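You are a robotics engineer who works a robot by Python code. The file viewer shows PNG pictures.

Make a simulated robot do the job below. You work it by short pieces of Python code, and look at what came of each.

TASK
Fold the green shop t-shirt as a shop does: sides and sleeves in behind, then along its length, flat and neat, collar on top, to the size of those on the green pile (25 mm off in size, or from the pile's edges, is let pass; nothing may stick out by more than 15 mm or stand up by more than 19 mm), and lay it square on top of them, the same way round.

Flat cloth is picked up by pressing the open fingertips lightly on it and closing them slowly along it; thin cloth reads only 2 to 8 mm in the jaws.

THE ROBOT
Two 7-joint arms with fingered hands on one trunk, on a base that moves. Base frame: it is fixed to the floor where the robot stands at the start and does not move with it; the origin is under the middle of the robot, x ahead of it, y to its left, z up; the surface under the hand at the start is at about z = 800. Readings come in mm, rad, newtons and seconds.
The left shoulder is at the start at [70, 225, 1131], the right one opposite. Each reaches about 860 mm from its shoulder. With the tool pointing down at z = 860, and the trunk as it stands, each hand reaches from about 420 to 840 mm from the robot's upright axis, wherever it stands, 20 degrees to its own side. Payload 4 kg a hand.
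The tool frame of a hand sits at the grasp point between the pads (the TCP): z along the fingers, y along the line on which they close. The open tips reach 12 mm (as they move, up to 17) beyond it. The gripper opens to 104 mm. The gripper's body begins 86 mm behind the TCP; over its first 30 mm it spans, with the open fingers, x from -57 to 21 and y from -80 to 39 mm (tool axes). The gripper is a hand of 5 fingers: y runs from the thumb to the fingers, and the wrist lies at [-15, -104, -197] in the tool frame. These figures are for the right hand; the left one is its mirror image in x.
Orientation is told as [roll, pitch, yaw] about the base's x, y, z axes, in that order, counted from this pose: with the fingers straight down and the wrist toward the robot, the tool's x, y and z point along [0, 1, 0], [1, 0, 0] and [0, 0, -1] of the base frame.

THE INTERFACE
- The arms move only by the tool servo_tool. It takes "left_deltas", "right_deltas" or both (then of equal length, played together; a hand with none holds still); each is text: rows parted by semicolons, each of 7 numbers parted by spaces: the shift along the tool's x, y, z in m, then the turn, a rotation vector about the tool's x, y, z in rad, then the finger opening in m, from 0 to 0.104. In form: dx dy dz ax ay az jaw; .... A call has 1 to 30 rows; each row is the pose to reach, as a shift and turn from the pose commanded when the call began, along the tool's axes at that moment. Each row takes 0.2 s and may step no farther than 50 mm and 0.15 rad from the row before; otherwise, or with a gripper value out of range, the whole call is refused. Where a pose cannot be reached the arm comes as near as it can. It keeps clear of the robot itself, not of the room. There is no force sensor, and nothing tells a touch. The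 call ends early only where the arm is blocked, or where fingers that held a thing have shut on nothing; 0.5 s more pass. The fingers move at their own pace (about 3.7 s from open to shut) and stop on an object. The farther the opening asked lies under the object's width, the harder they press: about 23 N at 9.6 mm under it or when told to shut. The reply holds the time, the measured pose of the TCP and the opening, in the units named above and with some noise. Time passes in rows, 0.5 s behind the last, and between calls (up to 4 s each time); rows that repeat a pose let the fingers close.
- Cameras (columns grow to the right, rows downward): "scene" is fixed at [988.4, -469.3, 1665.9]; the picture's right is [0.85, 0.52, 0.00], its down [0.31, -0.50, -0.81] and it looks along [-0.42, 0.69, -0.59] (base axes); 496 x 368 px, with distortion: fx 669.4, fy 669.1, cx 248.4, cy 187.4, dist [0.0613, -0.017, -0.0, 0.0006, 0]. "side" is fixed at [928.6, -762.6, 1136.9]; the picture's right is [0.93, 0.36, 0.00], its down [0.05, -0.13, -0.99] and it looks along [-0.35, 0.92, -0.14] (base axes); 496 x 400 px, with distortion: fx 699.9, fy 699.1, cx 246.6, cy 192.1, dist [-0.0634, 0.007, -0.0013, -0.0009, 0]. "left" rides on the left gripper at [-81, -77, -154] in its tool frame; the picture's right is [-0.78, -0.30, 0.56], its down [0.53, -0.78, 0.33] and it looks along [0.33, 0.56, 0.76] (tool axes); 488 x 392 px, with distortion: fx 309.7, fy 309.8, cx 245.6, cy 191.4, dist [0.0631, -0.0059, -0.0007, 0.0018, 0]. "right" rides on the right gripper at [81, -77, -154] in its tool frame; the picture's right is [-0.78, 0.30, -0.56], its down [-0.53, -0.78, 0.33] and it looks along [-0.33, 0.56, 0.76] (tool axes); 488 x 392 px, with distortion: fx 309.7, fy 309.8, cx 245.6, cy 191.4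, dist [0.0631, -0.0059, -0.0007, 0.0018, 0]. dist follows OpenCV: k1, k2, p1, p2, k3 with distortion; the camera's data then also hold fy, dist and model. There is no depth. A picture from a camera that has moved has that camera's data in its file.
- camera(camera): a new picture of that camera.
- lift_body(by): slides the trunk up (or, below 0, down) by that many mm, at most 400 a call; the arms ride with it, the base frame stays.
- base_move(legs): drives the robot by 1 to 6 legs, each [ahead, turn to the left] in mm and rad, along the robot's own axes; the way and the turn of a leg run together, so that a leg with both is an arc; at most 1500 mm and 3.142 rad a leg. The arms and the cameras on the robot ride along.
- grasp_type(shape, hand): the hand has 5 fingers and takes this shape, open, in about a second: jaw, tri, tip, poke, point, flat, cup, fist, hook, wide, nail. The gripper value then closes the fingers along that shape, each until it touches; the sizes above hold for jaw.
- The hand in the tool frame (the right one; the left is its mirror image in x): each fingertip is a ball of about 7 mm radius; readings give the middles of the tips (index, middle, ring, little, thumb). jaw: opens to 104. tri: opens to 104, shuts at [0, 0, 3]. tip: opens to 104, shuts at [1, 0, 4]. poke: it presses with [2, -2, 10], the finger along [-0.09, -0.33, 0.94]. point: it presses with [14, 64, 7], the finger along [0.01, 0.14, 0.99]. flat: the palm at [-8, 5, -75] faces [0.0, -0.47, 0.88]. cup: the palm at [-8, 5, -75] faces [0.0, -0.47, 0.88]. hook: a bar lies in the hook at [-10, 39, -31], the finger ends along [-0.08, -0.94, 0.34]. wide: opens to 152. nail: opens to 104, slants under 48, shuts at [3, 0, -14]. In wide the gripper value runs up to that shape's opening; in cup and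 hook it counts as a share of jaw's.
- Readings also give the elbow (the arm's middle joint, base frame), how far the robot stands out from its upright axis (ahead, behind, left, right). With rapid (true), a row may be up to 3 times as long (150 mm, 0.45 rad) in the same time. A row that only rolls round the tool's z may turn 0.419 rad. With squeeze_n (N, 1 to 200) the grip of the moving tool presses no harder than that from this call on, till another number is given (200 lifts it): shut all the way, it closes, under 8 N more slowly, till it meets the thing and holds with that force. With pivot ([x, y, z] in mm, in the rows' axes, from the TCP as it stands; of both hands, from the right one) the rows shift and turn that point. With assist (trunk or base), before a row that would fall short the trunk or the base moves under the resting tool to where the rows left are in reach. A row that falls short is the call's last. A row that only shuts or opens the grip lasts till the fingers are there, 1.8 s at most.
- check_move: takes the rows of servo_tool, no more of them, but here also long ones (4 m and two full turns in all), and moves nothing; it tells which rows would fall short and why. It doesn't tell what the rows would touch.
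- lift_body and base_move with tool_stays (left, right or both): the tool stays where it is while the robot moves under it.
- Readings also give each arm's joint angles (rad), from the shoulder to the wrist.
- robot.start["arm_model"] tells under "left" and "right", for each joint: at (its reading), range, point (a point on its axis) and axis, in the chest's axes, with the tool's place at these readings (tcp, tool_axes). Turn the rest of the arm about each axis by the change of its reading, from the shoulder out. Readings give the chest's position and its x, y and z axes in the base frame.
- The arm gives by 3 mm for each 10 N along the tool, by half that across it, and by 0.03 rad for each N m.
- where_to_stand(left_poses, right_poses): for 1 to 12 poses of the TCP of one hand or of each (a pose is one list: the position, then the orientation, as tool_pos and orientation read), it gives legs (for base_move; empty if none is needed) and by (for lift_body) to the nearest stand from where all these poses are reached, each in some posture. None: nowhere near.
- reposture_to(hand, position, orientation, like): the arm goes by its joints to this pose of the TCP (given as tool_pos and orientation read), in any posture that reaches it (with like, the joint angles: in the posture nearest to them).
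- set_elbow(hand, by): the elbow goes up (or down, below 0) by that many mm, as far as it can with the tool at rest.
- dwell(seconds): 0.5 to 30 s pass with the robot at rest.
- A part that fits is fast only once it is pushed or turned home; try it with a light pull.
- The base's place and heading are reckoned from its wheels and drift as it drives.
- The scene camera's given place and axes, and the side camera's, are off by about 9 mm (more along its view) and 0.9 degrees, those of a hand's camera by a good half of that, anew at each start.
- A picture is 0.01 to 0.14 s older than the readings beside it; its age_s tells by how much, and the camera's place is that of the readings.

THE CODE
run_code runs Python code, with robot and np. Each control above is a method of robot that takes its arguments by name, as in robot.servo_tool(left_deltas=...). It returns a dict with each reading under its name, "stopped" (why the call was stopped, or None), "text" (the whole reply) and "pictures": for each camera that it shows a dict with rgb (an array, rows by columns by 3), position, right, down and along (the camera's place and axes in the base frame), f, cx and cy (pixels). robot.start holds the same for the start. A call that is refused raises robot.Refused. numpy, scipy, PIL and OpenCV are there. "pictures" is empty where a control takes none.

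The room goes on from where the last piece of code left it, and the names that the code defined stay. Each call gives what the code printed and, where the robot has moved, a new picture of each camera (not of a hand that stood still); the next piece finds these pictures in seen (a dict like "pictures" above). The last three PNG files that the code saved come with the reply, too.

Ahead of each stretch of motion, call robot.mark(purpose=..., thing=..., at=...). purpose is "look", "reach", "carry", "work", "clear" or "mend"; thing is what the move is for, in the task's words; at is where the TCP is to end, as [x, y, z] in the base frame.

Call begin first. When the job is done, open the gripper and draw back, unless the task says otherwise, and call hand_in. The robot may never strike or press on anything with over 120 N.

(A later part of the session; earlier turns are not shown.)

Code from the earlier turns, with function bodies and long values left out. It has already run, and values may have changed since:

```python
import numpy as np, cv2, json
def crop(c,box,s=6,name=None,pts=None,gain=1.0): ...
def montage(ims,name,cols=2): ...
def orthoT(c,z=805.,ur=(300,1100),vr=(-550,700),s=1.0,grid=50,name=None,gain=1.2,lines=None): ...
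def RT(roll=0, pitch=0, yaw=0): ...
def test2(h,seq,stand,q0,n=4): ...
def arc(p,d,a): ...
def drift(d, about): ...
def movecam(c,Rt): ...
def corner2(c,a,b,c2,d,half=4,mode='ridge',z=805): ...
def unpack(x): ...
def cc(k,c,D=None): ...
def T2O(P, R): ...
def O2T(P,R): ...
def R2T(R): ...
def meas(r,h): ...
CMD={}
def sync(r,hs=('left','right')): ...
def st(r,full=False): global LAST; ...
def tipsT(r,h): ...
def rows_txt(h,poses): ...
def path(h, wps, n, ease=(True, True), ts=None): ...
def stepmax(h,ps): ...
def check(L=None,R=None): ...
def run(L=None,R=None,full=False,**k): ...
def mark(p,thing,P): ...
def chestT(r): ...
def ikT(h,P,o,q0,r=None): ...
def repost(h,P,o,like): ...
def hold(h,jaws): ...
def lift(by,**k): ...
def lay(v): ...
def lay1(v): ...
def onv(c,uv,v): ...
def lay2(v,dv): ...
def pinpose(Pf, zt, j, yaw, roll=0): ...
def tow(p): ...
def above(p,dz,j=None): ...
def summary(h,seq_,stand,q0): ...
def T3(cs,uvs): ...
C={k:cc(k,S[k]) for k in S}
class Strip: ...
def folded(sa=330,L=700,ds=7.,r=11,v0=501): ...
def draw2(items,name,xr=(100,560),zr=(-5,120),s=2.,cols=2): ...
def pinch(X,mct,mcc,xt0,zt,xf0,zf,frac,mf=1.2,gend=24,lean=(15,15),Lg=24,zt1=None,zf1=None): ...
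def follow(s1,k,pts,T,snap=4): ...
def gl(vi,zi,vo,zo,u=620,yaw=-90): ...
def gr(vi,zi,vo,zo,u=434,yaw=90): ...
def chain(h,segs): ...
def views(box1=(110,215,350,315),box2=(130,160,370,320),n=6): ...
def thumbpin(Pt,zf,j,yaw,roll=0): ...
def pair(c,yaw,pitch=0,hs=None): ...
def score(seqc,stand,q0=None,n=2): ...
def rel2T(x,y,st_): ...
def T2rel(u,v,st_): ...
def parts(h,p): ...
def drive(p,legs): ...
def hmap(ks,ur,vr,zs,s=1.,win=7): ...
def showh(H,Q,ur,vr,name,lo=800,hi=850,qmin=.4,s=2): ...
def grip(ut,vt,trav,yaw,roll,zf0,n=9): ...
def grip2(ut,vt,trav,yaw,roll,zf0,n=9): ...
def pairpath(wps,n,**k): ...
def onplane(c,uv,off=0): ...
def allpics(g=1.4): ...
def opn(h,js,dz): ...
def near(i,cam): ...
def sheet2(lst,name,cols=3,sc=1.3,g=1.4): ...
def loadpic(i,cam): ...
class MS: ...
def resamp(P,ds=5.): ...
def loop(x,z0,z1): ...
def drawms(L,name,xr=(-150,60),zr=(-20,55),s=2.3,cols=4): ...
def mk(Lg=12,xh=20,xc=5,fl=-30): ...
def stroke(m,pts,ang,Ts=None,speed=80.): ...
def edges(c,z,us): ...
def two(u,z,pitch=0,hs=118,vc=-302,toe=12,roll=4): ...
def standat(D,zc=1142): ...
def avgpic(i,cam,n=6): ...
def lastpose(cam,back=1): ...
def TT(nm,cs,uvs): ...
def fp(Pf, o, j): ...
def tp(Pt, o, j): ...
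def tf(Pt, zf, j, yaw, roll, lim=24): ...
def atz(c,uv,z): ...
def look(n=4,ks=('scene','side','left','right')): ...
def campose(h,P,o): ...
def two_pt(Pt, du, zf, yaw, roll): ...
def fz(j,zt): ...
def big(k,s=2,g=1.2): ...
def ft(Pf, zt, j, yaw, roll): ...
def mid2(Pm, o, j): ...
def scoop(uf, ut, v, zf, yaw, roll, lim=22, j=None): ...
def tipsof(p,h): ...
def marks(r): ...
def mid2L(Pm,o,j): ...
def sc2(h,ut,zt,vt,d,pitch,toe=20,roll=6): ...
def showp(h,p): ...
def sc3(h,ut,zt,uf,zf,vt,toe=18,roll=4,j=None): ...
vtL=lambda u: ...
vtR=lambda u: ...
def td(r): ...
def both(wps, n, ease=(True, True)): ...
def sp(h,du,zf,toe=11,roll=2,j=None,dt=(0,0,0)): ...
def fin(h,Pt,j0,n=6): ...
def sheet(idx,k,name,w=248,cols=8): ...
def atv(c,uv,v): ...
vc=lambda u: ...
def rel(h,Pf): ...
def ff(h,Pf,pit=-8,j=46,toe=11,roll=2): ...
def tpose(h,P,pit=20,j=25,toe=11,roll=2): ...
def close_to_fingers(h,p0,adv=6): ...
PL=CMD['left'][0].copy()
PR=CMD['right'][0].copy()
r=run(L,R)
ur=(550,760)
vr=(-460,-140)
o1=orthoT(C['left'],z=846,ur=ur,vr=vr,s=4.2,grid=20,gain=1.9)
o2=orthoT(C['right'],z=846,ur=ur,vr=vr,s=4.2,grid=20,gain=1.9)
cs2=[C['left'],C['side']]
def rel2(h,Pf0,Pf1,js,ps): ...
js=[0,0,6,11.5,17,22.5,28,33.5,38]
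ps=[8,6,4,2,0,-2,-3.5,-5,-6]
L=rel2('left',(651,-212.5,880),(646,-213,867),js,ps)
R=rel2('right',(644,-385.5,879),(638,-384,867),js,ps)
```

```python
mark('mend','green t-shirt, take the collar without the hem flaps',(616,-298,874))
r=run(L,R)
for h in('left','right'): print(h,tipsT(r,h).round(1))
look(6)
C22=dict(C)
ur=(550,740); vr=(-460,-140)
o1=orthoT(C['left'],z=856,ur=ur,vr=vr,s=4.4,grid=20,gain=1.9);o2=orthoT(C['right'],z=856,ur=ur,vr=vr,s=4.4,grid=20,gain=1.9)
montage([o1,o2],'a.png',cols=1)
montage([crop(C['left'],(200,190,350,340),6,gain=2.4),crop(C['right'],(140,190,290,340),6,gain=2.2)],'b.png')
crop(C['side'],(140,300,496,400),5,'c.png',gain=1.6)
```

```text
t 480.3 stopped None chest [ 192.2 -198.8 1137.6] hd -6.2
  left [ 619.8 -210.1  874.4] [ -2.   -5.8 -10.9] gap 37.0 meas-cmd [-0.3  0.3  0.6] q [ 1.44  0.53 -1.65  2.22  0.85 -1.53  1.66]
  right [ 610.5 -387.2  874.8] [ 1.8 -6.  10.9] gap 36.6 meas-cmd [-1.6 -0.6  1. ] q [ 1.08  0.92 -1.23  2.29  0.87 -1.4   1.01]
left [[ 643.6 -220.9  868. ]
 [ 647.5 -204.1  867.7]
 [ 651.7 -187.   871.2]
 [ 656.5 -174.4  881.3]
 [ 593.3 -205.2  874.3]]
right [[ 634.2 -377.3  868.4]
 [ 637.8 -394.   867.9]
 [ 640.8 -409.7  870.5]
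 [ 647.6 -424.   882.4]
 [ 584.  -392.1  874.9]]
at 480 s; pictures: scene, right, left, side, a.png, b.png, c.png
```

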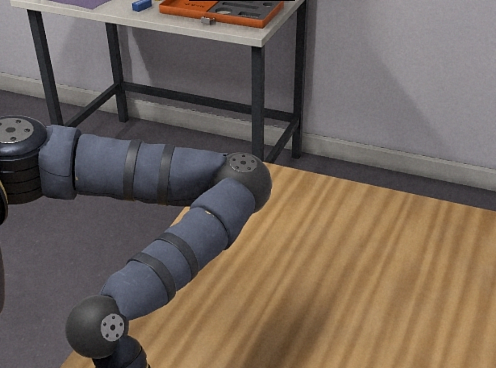

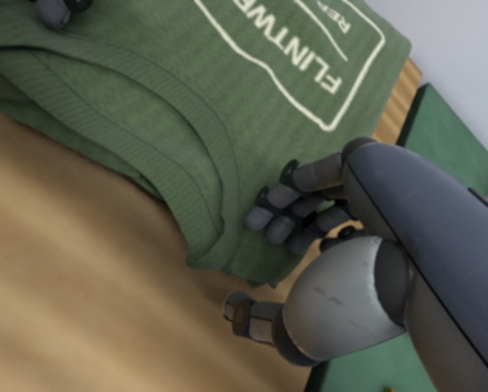

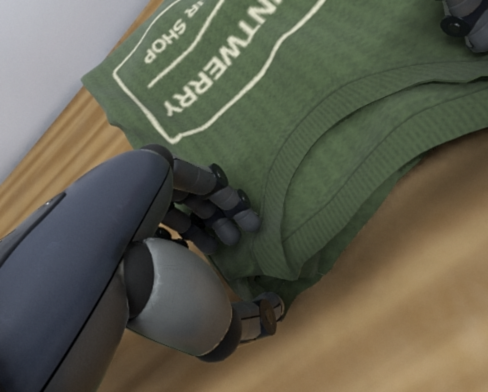

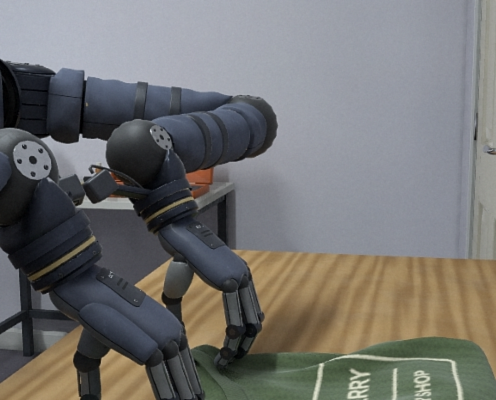

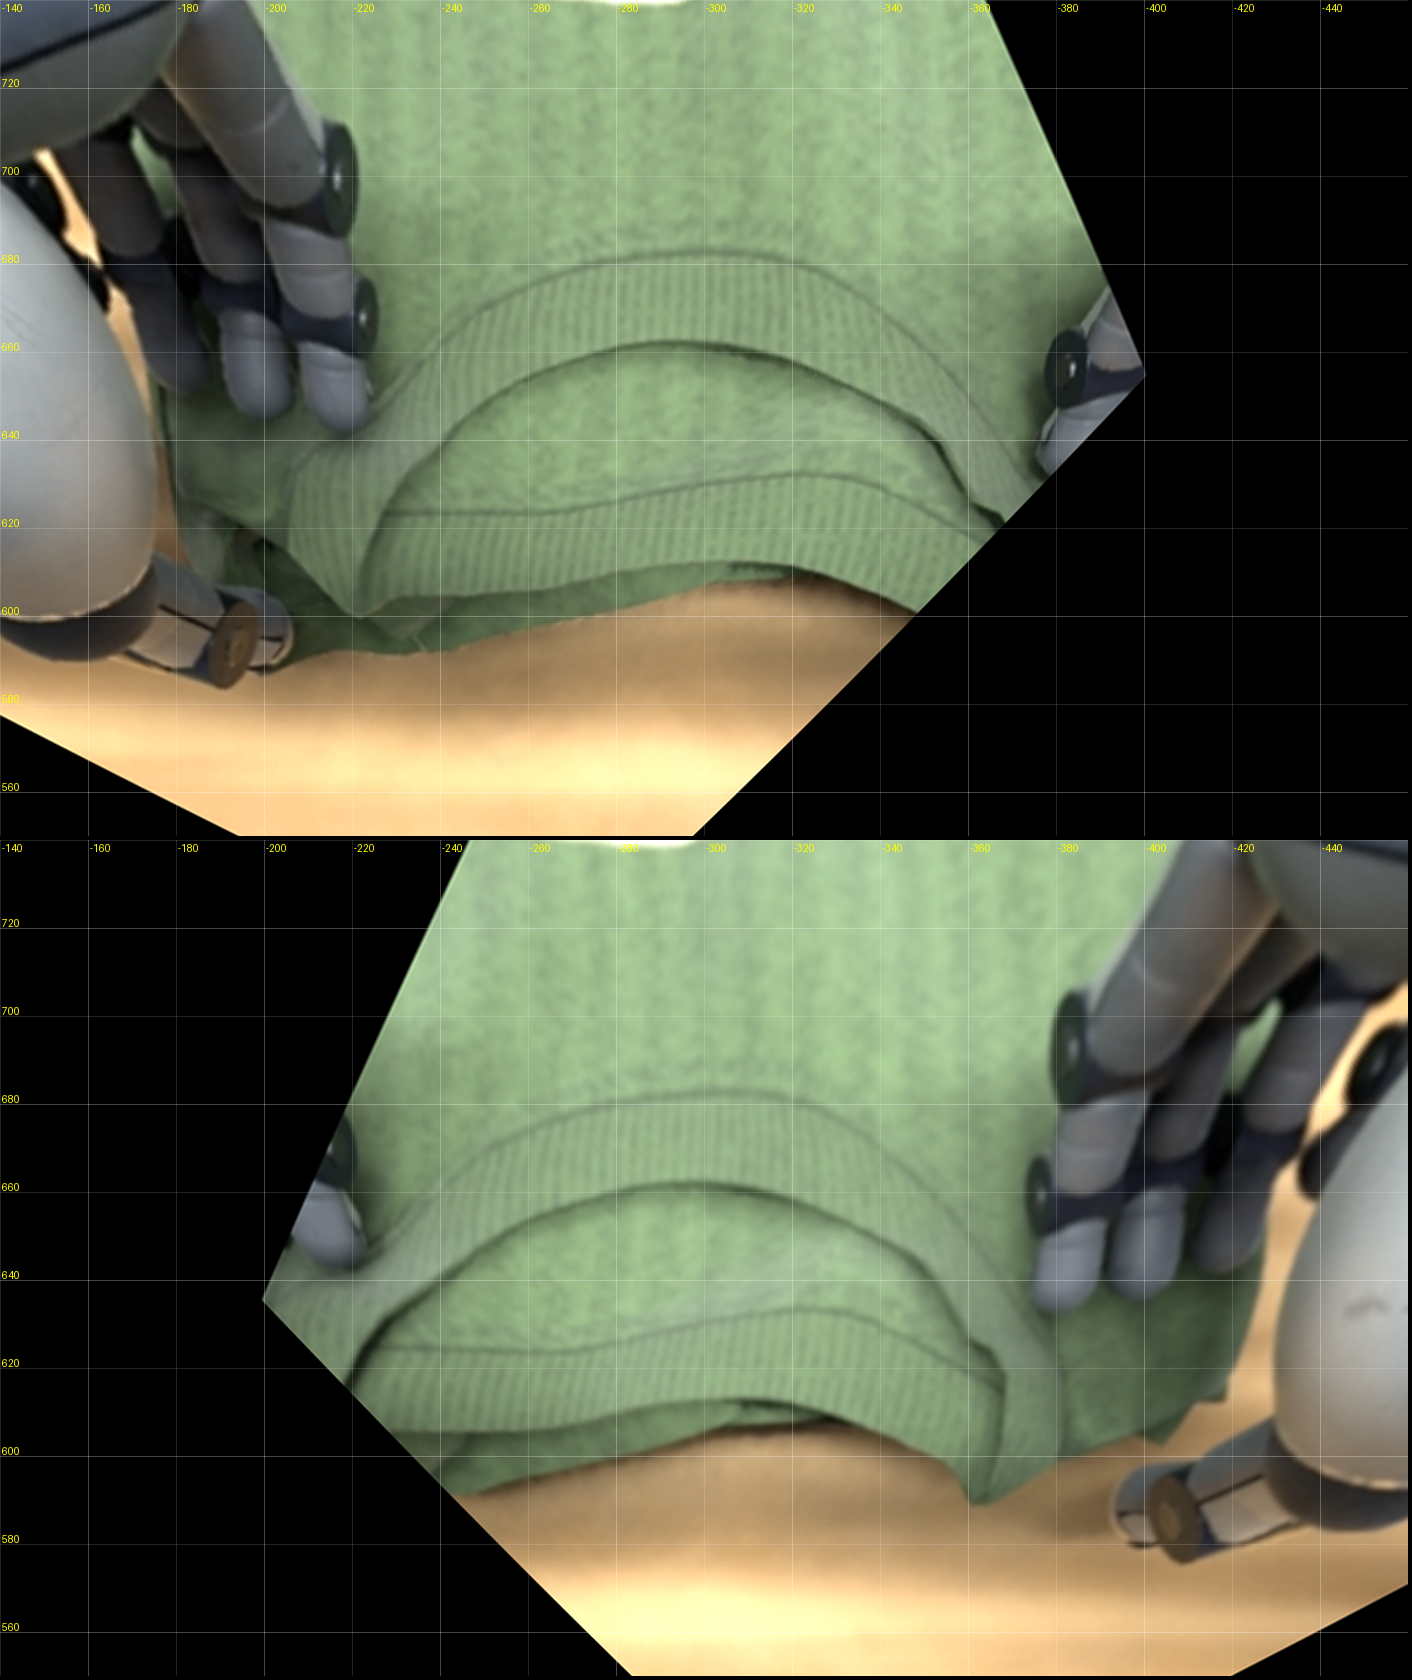

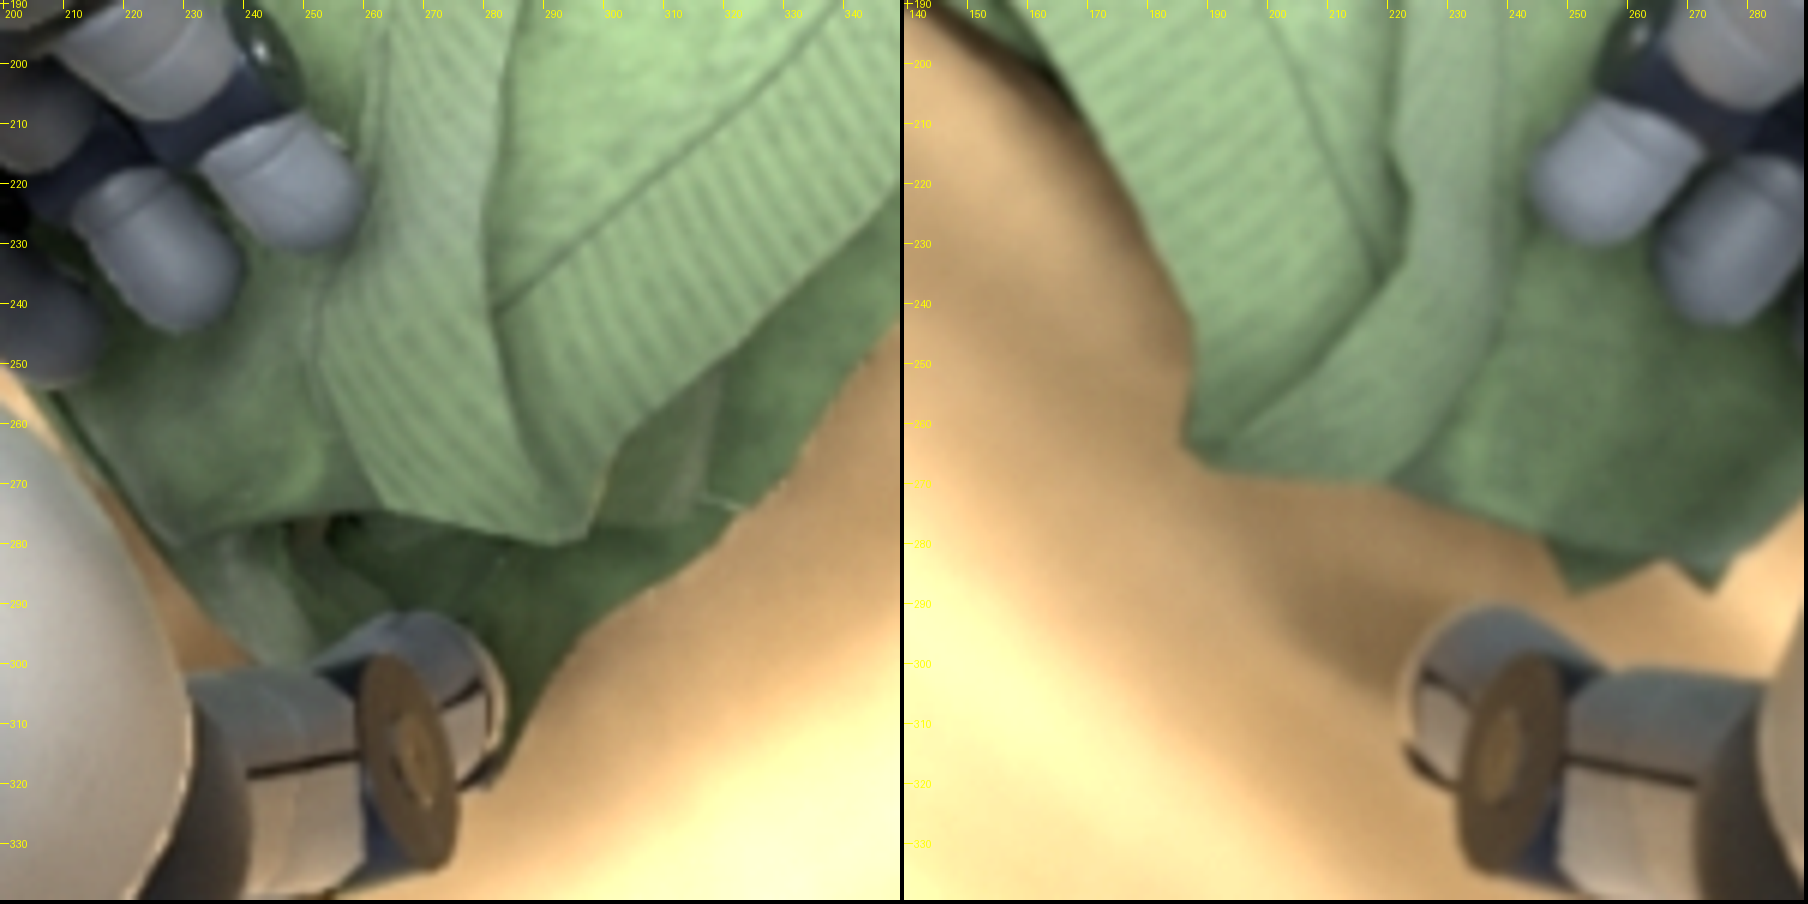

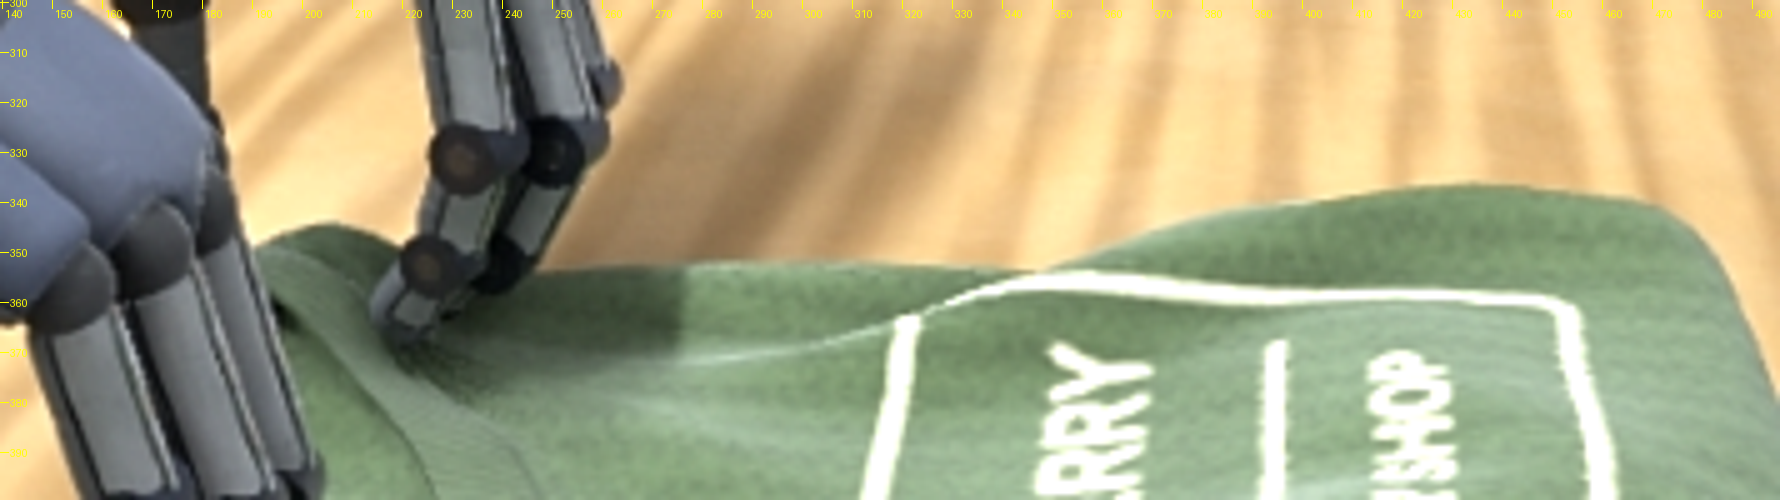

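```python
pL=tpose('left',(584,-209,879),pit=3,j=22,toe=17,roll=4); pR=tpose('right',(576,-378,877),pit=1,j=22,toe=17,roll=4)
L=path('left',[(CMD['left'][0]+[-4,0,8],(-2.5,-3,-13),33),(pL[0],tuple(R2T(pL[1])),22)],7); R=path('right',[(CMD['right'][0]+[-4,2,7],(2.5,-3,13),33),(pR[0],tuple(R2T(pR[1])),22)],7)
showp('left',pL); showp('right',pR)
L2=L+[(pL[0]+[-10*i,-1*i,0],RT(-4,3-2.5*i,-17),0) for i in range(1,5)]; R2=R+[(pR[0]+[-7*i,0,0],RT(4,1-2*i,17),0) for i in range(1,5)]
check(L2,R2)
```

```text
left [ 601.6 -214.2  882.8] 22.0 idx [ 617.6 -225.6  880.4] mid [ 622.6 -209.4  879.2] th [ 584. -209.  879.]
right [ 593.7 -372.8  880.1] 22.0 idx [ 609.6 -361.4  877.1] mid [ 614.6 -377.6  875.9] th [ 576. -378.  877.]
left 11 rows, max step 10.0 mm 0.048 rad
right 11 rows, max step 7.0 mm 0.041 rad
every row is in reach
left fingertips at the last pose, as now bent (base frame): [[618.0, -129.0, 877.0], [620.0, -112.0, 875.0], [623.0, -95.0, 878.0], [629.0, -81.0, 889.0], [567.0, -116.0, 883.0]]
right fingertips at the last pose, as now bent (base frame): [[643.0, -254.0, 874.0], [650.0, -270.0, 873.0], [659.0, -285.0, 876.0], [669.0, -297.0, 886.0], [599.0, -283.0, 881.0]]
at 480 s; pictures: scene, side
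```

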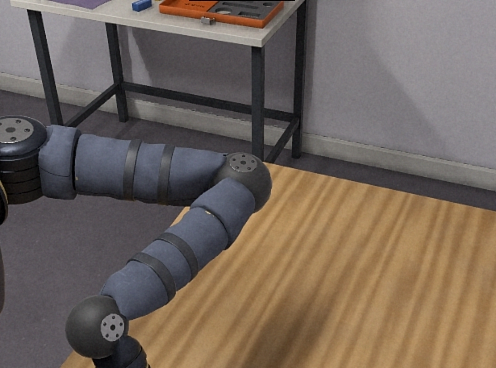

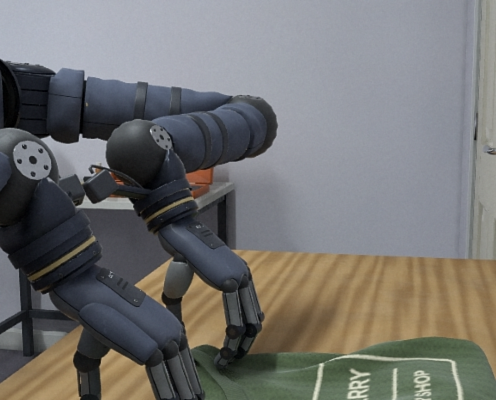

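```python
pL=tpose('left',(584,-209,884),pit=3,j=22,toe=17,roll=4); pR=tpose('right',(576,-378,880),pit=1,j=22,toe=17,roll=4)
L=path('left',[(CMD['left'][0]+[-2,0,13],(-2.5,-3,-13),35),(pL[0],tuple(R2T(pL[1])),22)],7); R=path('right',[(CMD['right'][0]+[-2,2,9],(2.5,-3,13),35),(pR[0],tuple(R2T(pR[1])),22)],7)
mark('reach','green t-shirt, neck points',(598,-294,872))
r=run(L,R)
for h in('left','right'): print(h,tipsT(r,h).round(1))
look(6)
C23=dict(C)
montage([crop(C['left'],(200,190,350,340),6,gain=2.4),crop(C['right'],(140,190,290,340),6,gain=2.2)],'b.png')
montage([crop(C['left'],(368,0,488,130),7,gain=2.0),crop(C['right'],(0,0,120,130),7,gain=2.0)],'a.png')
crop(C['side'],(120,300,320,400),8,'c.png',gain=1.6)
```

```text
t 482.2 stopped None chest [ 192.3 -198.5 1137.7] hd -6.2
  left [ 600.4 -213.6  888.4] [ -4.    3.2 -16.9] gap 21.5 meas-cmd [-1.1  0.6  0.6] q [ 1.45  0.56 -1.7   2.37  0.65 -1.52  1.7 ]
  right [ 592.3 -372.7  883.4] [ 3.9  1.1 16.9] gap 22.9 meas-cmd [-1.4  0.1  0.3] q [ 1.02  1.   -1.22  2.41  0.78 -1.26  1.  ]
left [[ 615.  -224.8  885.8]
 [ 621.3 -208.3  885.2]
 [ 625.6 -192.1  886.8]
 [ 631.2 -177.1  898.5]
 [ 585.1 -209.1  884.8]]
right [[ 608.1 -361.8  879.8]
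 [ 613.4 -377.5  879.4]
 [ 618.7 -394.1  882. ]
 [ 625.  -408.4  893.1]
 [ 577.  -376.6  880.7]]
at 482 s; pictures: scene, right, left, side, b.png, a.png, c.png
```

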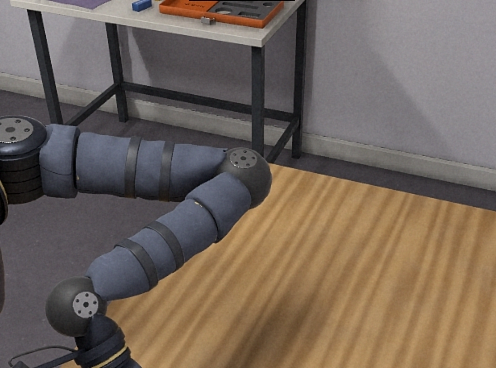

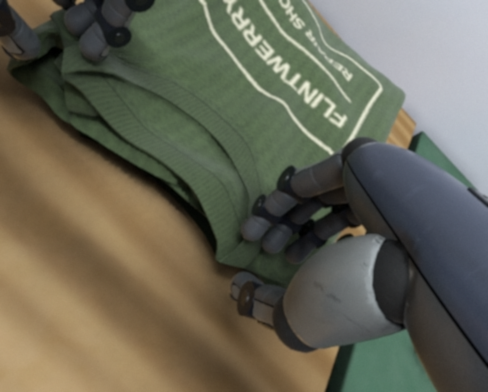

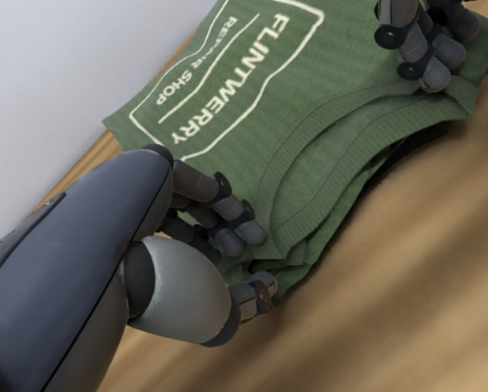

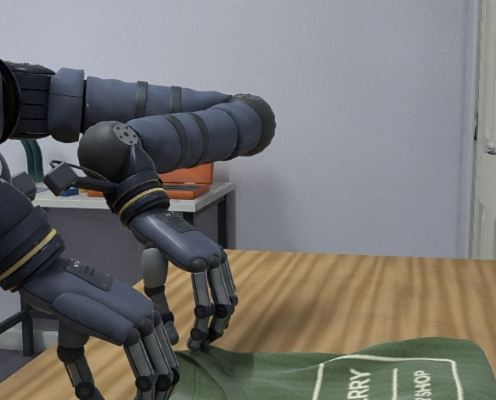

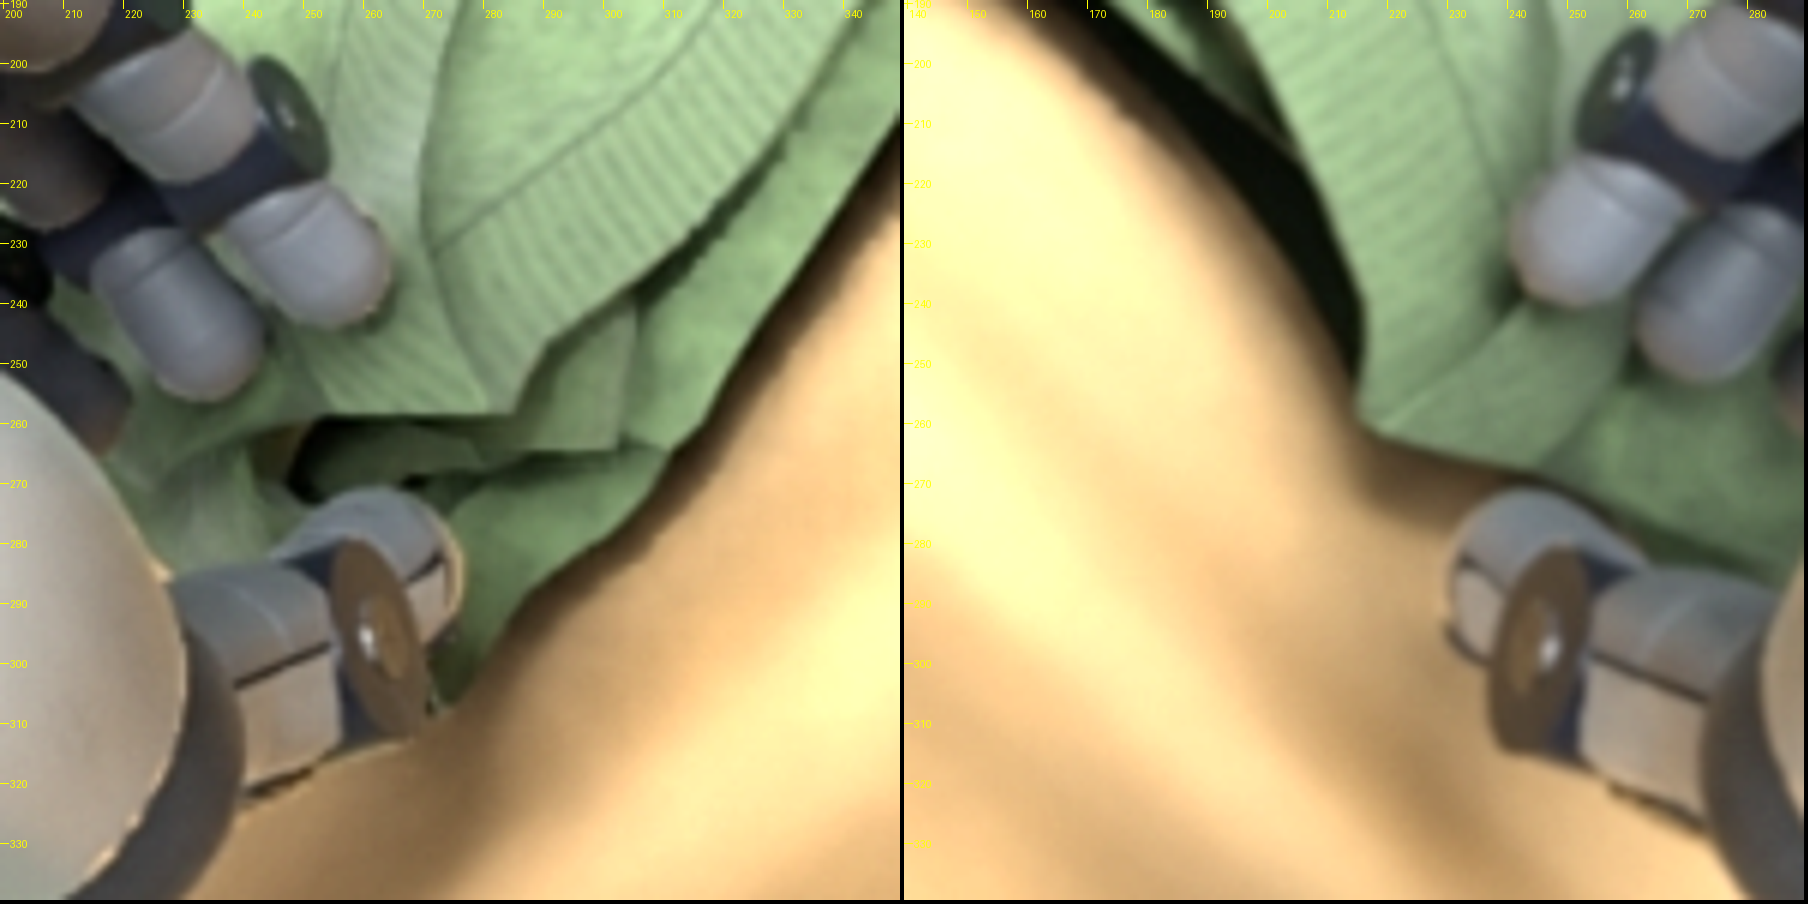

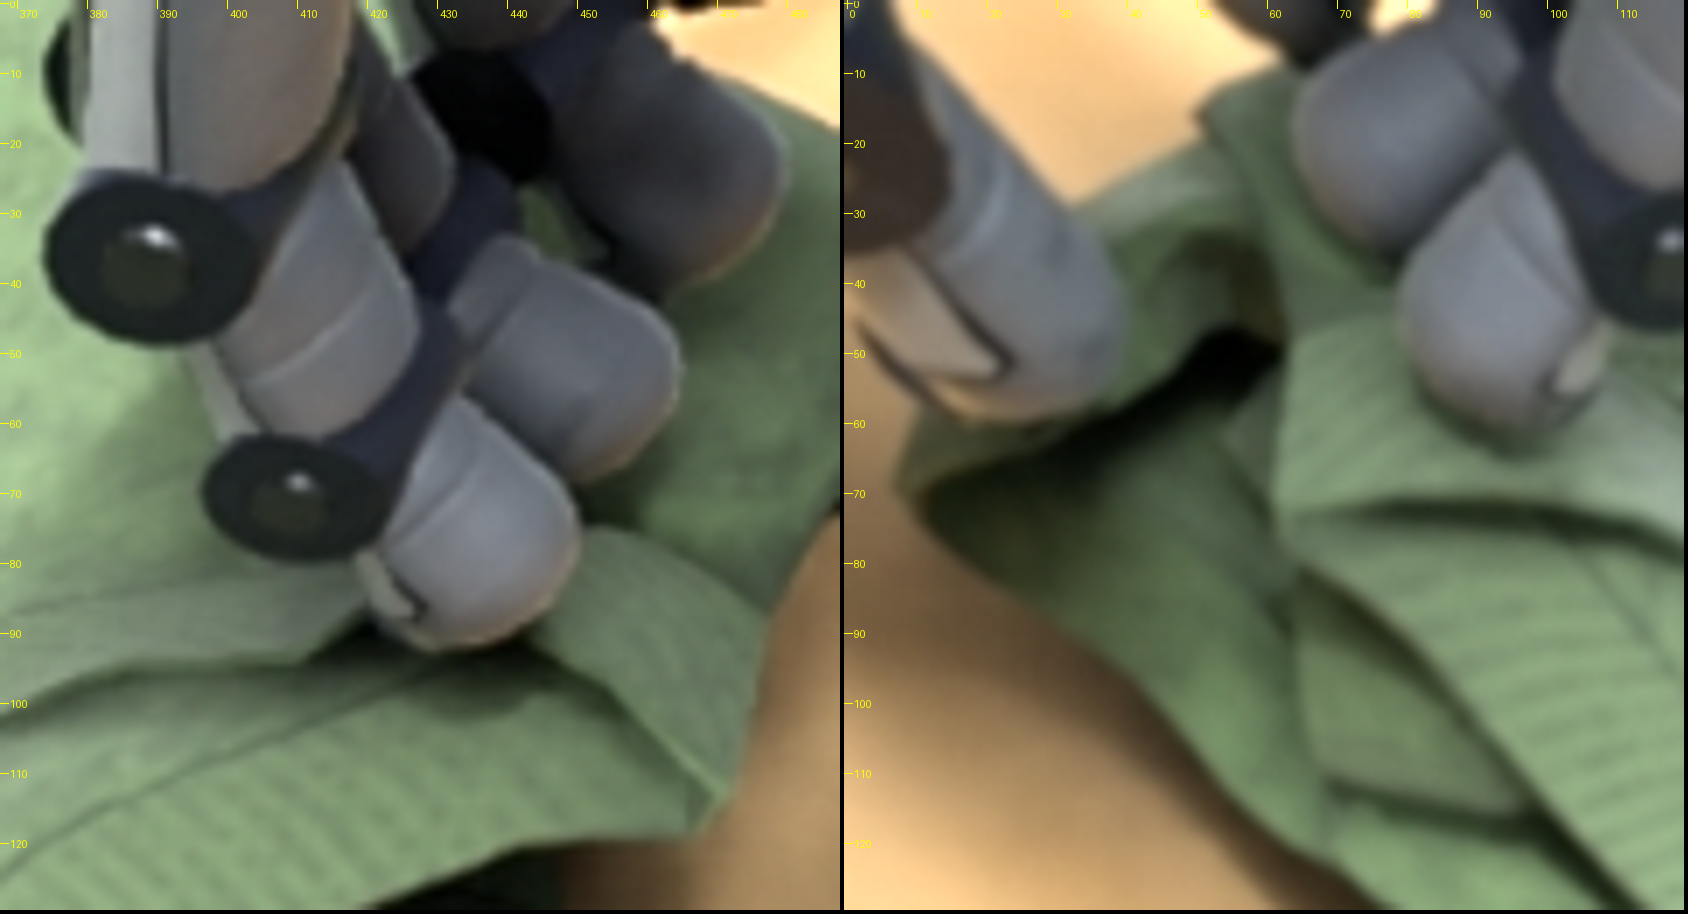

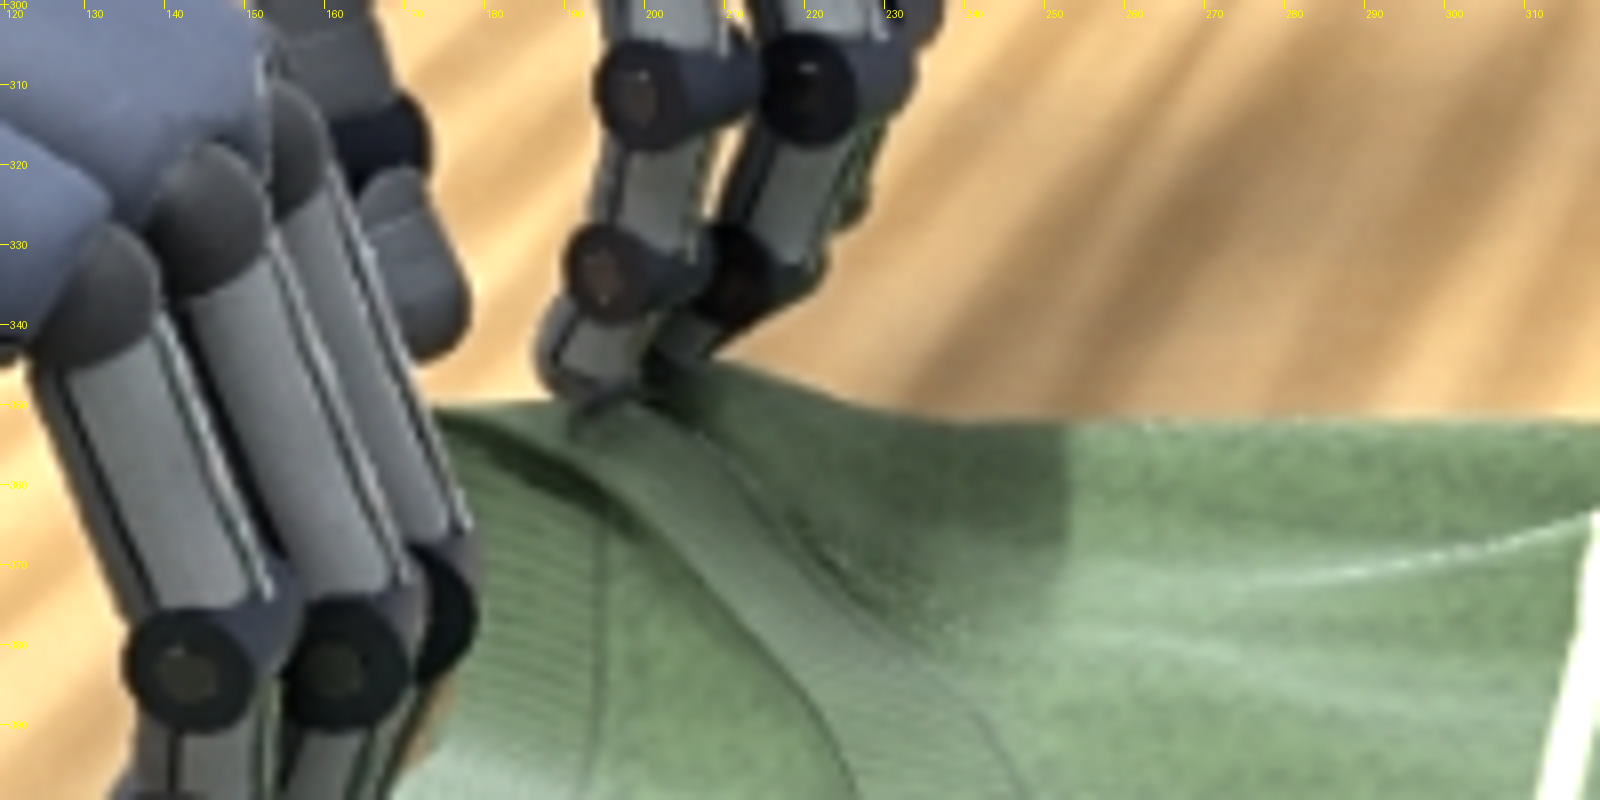

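```python
cs=[C['left'],C['right']]
TT('neckL',cs,[(282,258),(62,74)])
TT('rib/seam L',cs,[(254.5,258.5),(63,47)])
TT('flap corner L',cs,[(302.5,264),(68,110)])
TT('flap fold L',cs,[(252,260),(60,47)])
TT('flap edge L',cs,[(280,267),(54,61)])
TT('hem front L',cs,[(272,308),(9,70)])
TT('neckR',cs,[(470,114),(217,261)])
TT('rib/seam R',cs,[(478,88),(247,268)])
```

```text
neckL [ 595.  -226.8  875.2] [[-0.3, -0.4], [-0.5, 0.3]]
rib/seam L [ 609.2 -211.9  873.5] [[-0.1, -0.2], [-0.2, 0.1]]
flap corner L [ 598.4 -229.5  842.9] [[-0.4, -0.5], [-0.6, 0.4]]
flap fold L [ 610.7 -209.1  870.5] [[0.6, 0.7], [0.9, -0.6]]
flap edge L [ 589.7 -224.3  883.4] [[-2.4, -3.8], [-4.7, 2.2]]
hem front L [ 591.1 -193.3  841.9] [[-0.4, -0.6], [-0.8, 0.4]]
neckR [ 586.9 -361.6  860.6] [[0.4, 0.3], [0.3, -0.3]]
rib/seam R [ 599.8 -381.6  855. ] [[-1.3, -1.4], [-1.4, 1.1]]
at 482 s; pictures: none, as the robot has not moved
```

```python
mark('reach','green t-shirt, neck points',(600,-295,870))
r=robot.base_move(legs=[[-70,0]],tool_stays='both'); st(r); sync(r)
look(4,('left','right'))
cs=[C['left'],C['right']]
montage([crop(C['left'],(200,190,350,340),6,gain=2.4),crop(C['right'],(140,190,290,340),6,gain=2.2)],'b.png')
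montage([crop(C['left'],(368,0,488,130),7,gain=2.0),crop(C['right'],(0,0,120,130),7,gain=2.0)],'a.png')
```

```text
t 484.4 stopped None chest [ 122.2 -190.8 1137.7] hd -6.3
  left [ 600.4 -213.5  887.7] [ -4.    3.2 -16.9] gap 22.9 meas-cmd [-1.2  0.7 -0.1] q [ 1.47  0.58 -1.67  2.16  0.71 -1.35  1.54]
  right [ 592.  -372.8  883.6] [ 3.9  1.1 17. ] gap 22.6 meas-cmd [-1.7 -0.   0.5] q [ 1.07  0.91 -1.19  2.16  0.87 -1.2   0.84]
at 484 s; pictures: scene, side, b.png, a.png
```

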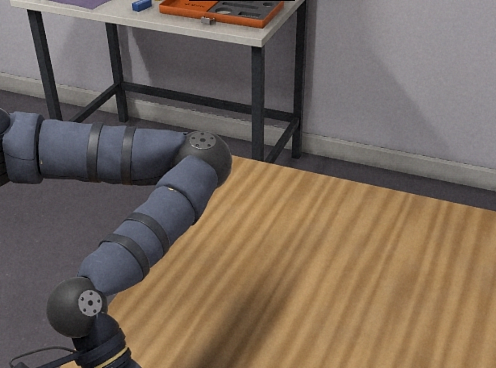

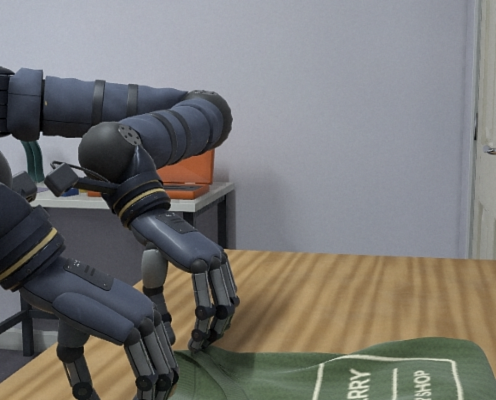

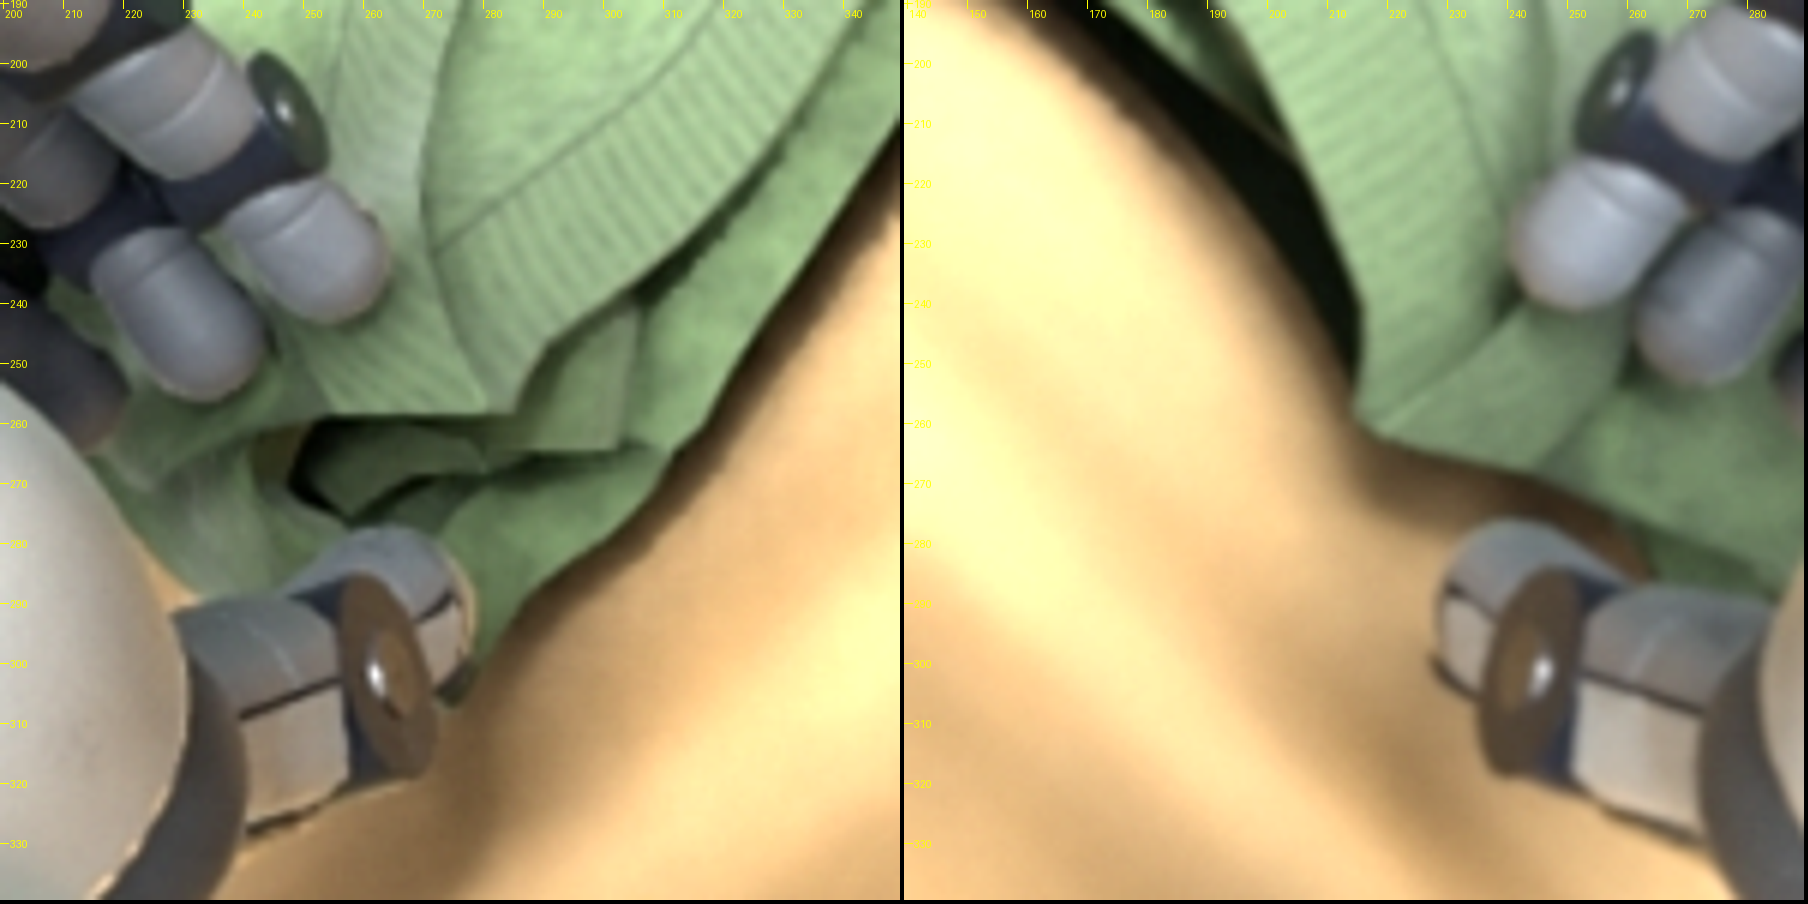

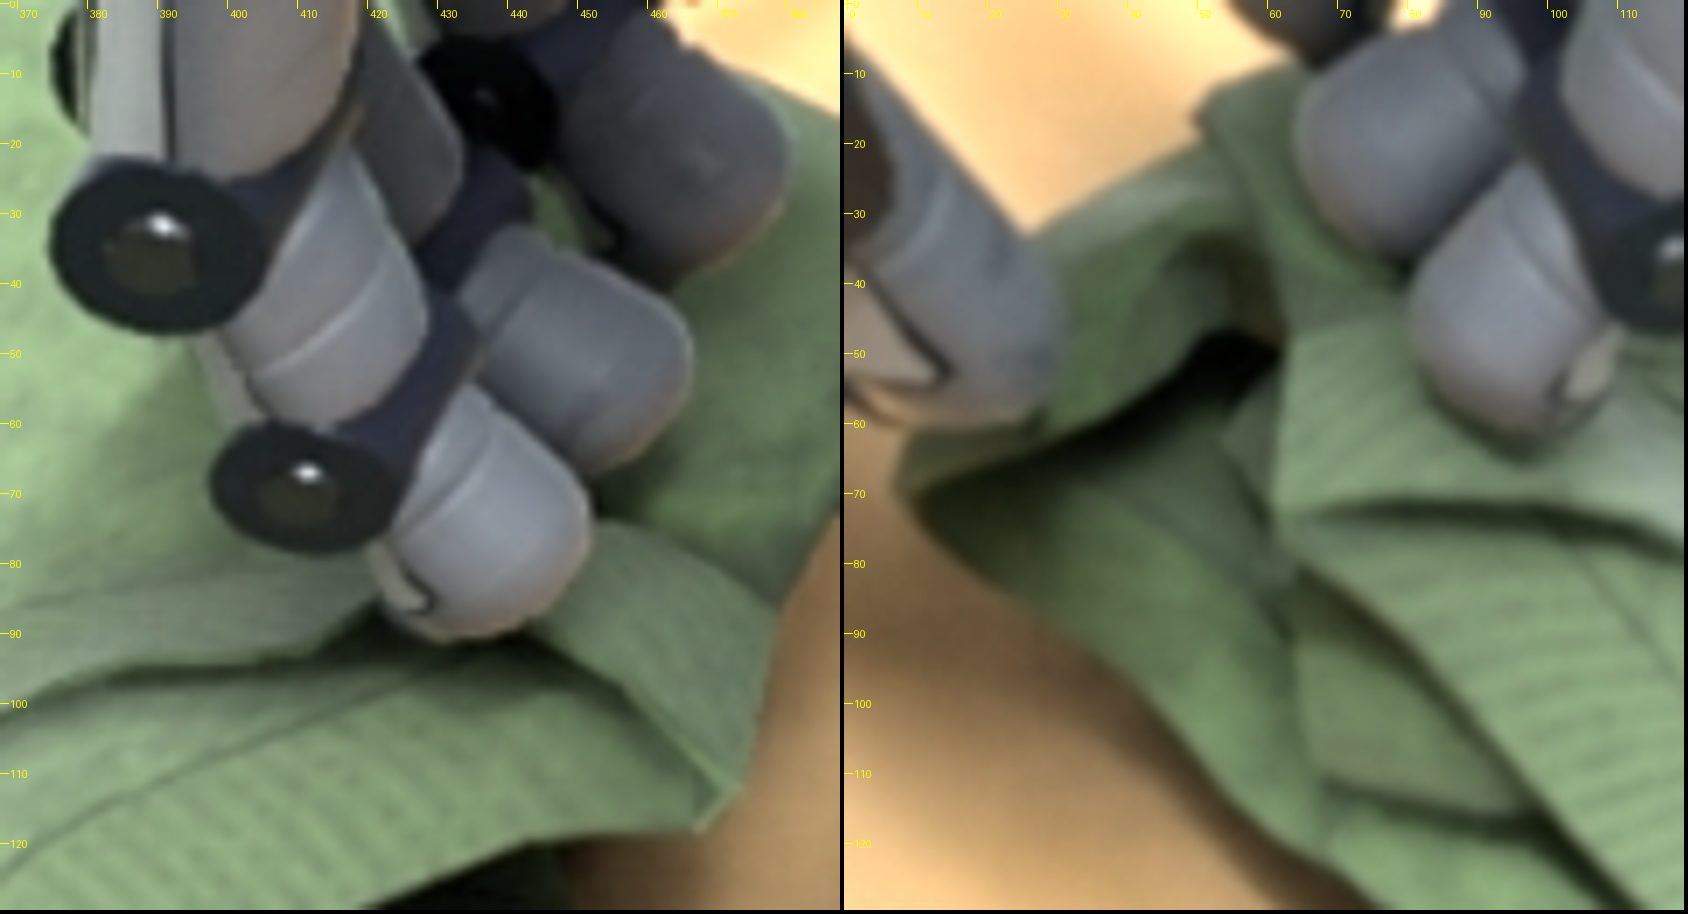

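```python
def tq(h,P,j,pit=22,je=None):
    p=tpose(h,P,pit=pit,j=j if je is None else je,toe=17,roll=4); return (p[0],p[1],float(j))
l1=tq('left',(583,-215,868),22); r1=tq('right',(573,-374,853),22)
L=path('left',[(tq('left',(581,-212,876),22,13)[0],(-4,13,-17),22),(l1[0],(-4,22,-17),22)],7,ease=(True,False))
R=path('right',[(tq('right',(572,-376,868),22,13)[0],(4,13,17),22),(r1[0],(4,22,17),22)],7,ease=(True,False))
L+=[tq('left',(588,-216.5,867.5),18),tq('left',(593,-218,867.3),14),tq('left',(597,-219.4,867.5),14)]
R+=[tq('right',(578,-372.5,852.5),18),tq('right',(583,-371,852.3),14),tq('right',(587,-369.7,852.5),14)]
showp('left',L[-1]); showp('right',R[-1]); check(L,R)
```

```text
left [ 608.9 -222.8  875.5] 14.0 idx [ 621.2 -233.1  877.8] mid [ 626.5 -217.   876.7] th [ 597.  -219.4  867.5]
right [ 598.9 -366.3  860.5] 14.0 idx [ 611.2 -356.   862.8] mid [ 616.5 -372.1  861.7] th [ 587.  -369.7  852.5]
left 10 rows, max step 4.2 mm 0.060 rad
right 10 rows, max step 5.5 mm 0.069 rad
every row is in reach
left fingertips at the last pose, as now bent (base frame): [[659.0, -125.0, 879.0], [661.0, -108.0, 878.0], [663.0, -91.0, 881.0], [662.0, -75.0, 892.0], [625.0, -114.0, 866.0]]
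right fingertips at the last pose, as now bent (base frame): [[669.0, -246.0, 864.0], [678.0, -260.0, 863.0], [685.0, -276.0, 866.0], [690.0, -291.0, 877.0], [641.0, -266.0, 851.0]]
at 484 s; pictures: scene, side
```

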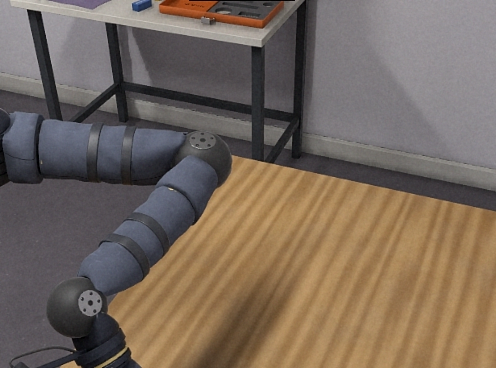

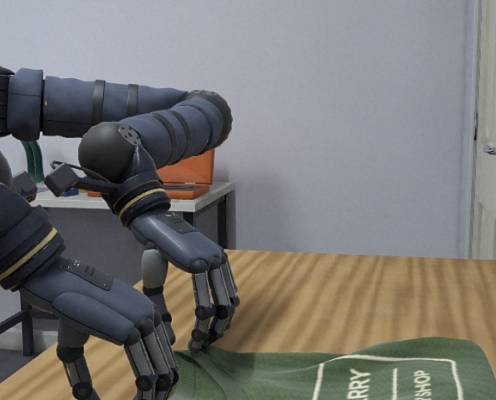

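```python
r=run(L,R)
for h in('left','right'): print(h,tipsT(r,h).round(1))
look(4,('left','right','side'))
montage([crop(C['left'],(200,190,350,340),6,gain=2.4),crop(C['right'],(140,190,290,340),6,gain=2.2)],'b.png')
montage([crop(C['left'],(368,0,488,130),7,gain=2.0),crop(C['right'],(0,0,120,130),7,gain=2.0)],'a.png')
crop(C['side'],(120,300,320,400),8,'c.png',gain=1.6)
```

```text
t 486.8 stopped None chest [ 122.3 -190.7 1138.3] hd -6.3
  left [ 608.9 -223.   875.4] [ -3.8  21.9 -16.9] gap 13.3 meas-cmd [-0.  -0.1 -0.1] q [ 1.35  0.57 -1.79  2.24  0.17 -1.41  1.72]
  right [ 598.8 -366.4  860.2] [ 4. 22. 17.] gap 12.9 meas-cmd [-0.2 -0.1 -0.3] q [ 0.76  1.   -1.17  2.26  0.27 -0.86  1.06]
left [[ 616.  -231.8  877.1]
 [ 623.1 -216.5  876.3]
 [ 625.2 -198.8  877. ]
 [ 628.  -183.7  887.8]
 [ 602.5 -221.8  873.3]]
right [[ 608.8 -356.5  861.8]
 [ 615.5 -372.2  860.3]
 [ 618.1 -389.1  862.8]
 [ 621.  -405.5  873.6]
 [ 590.1 -368.6  853.4]]
at 487 s; pictures: scene, right, left, side, b.png, a.png, c.png
```

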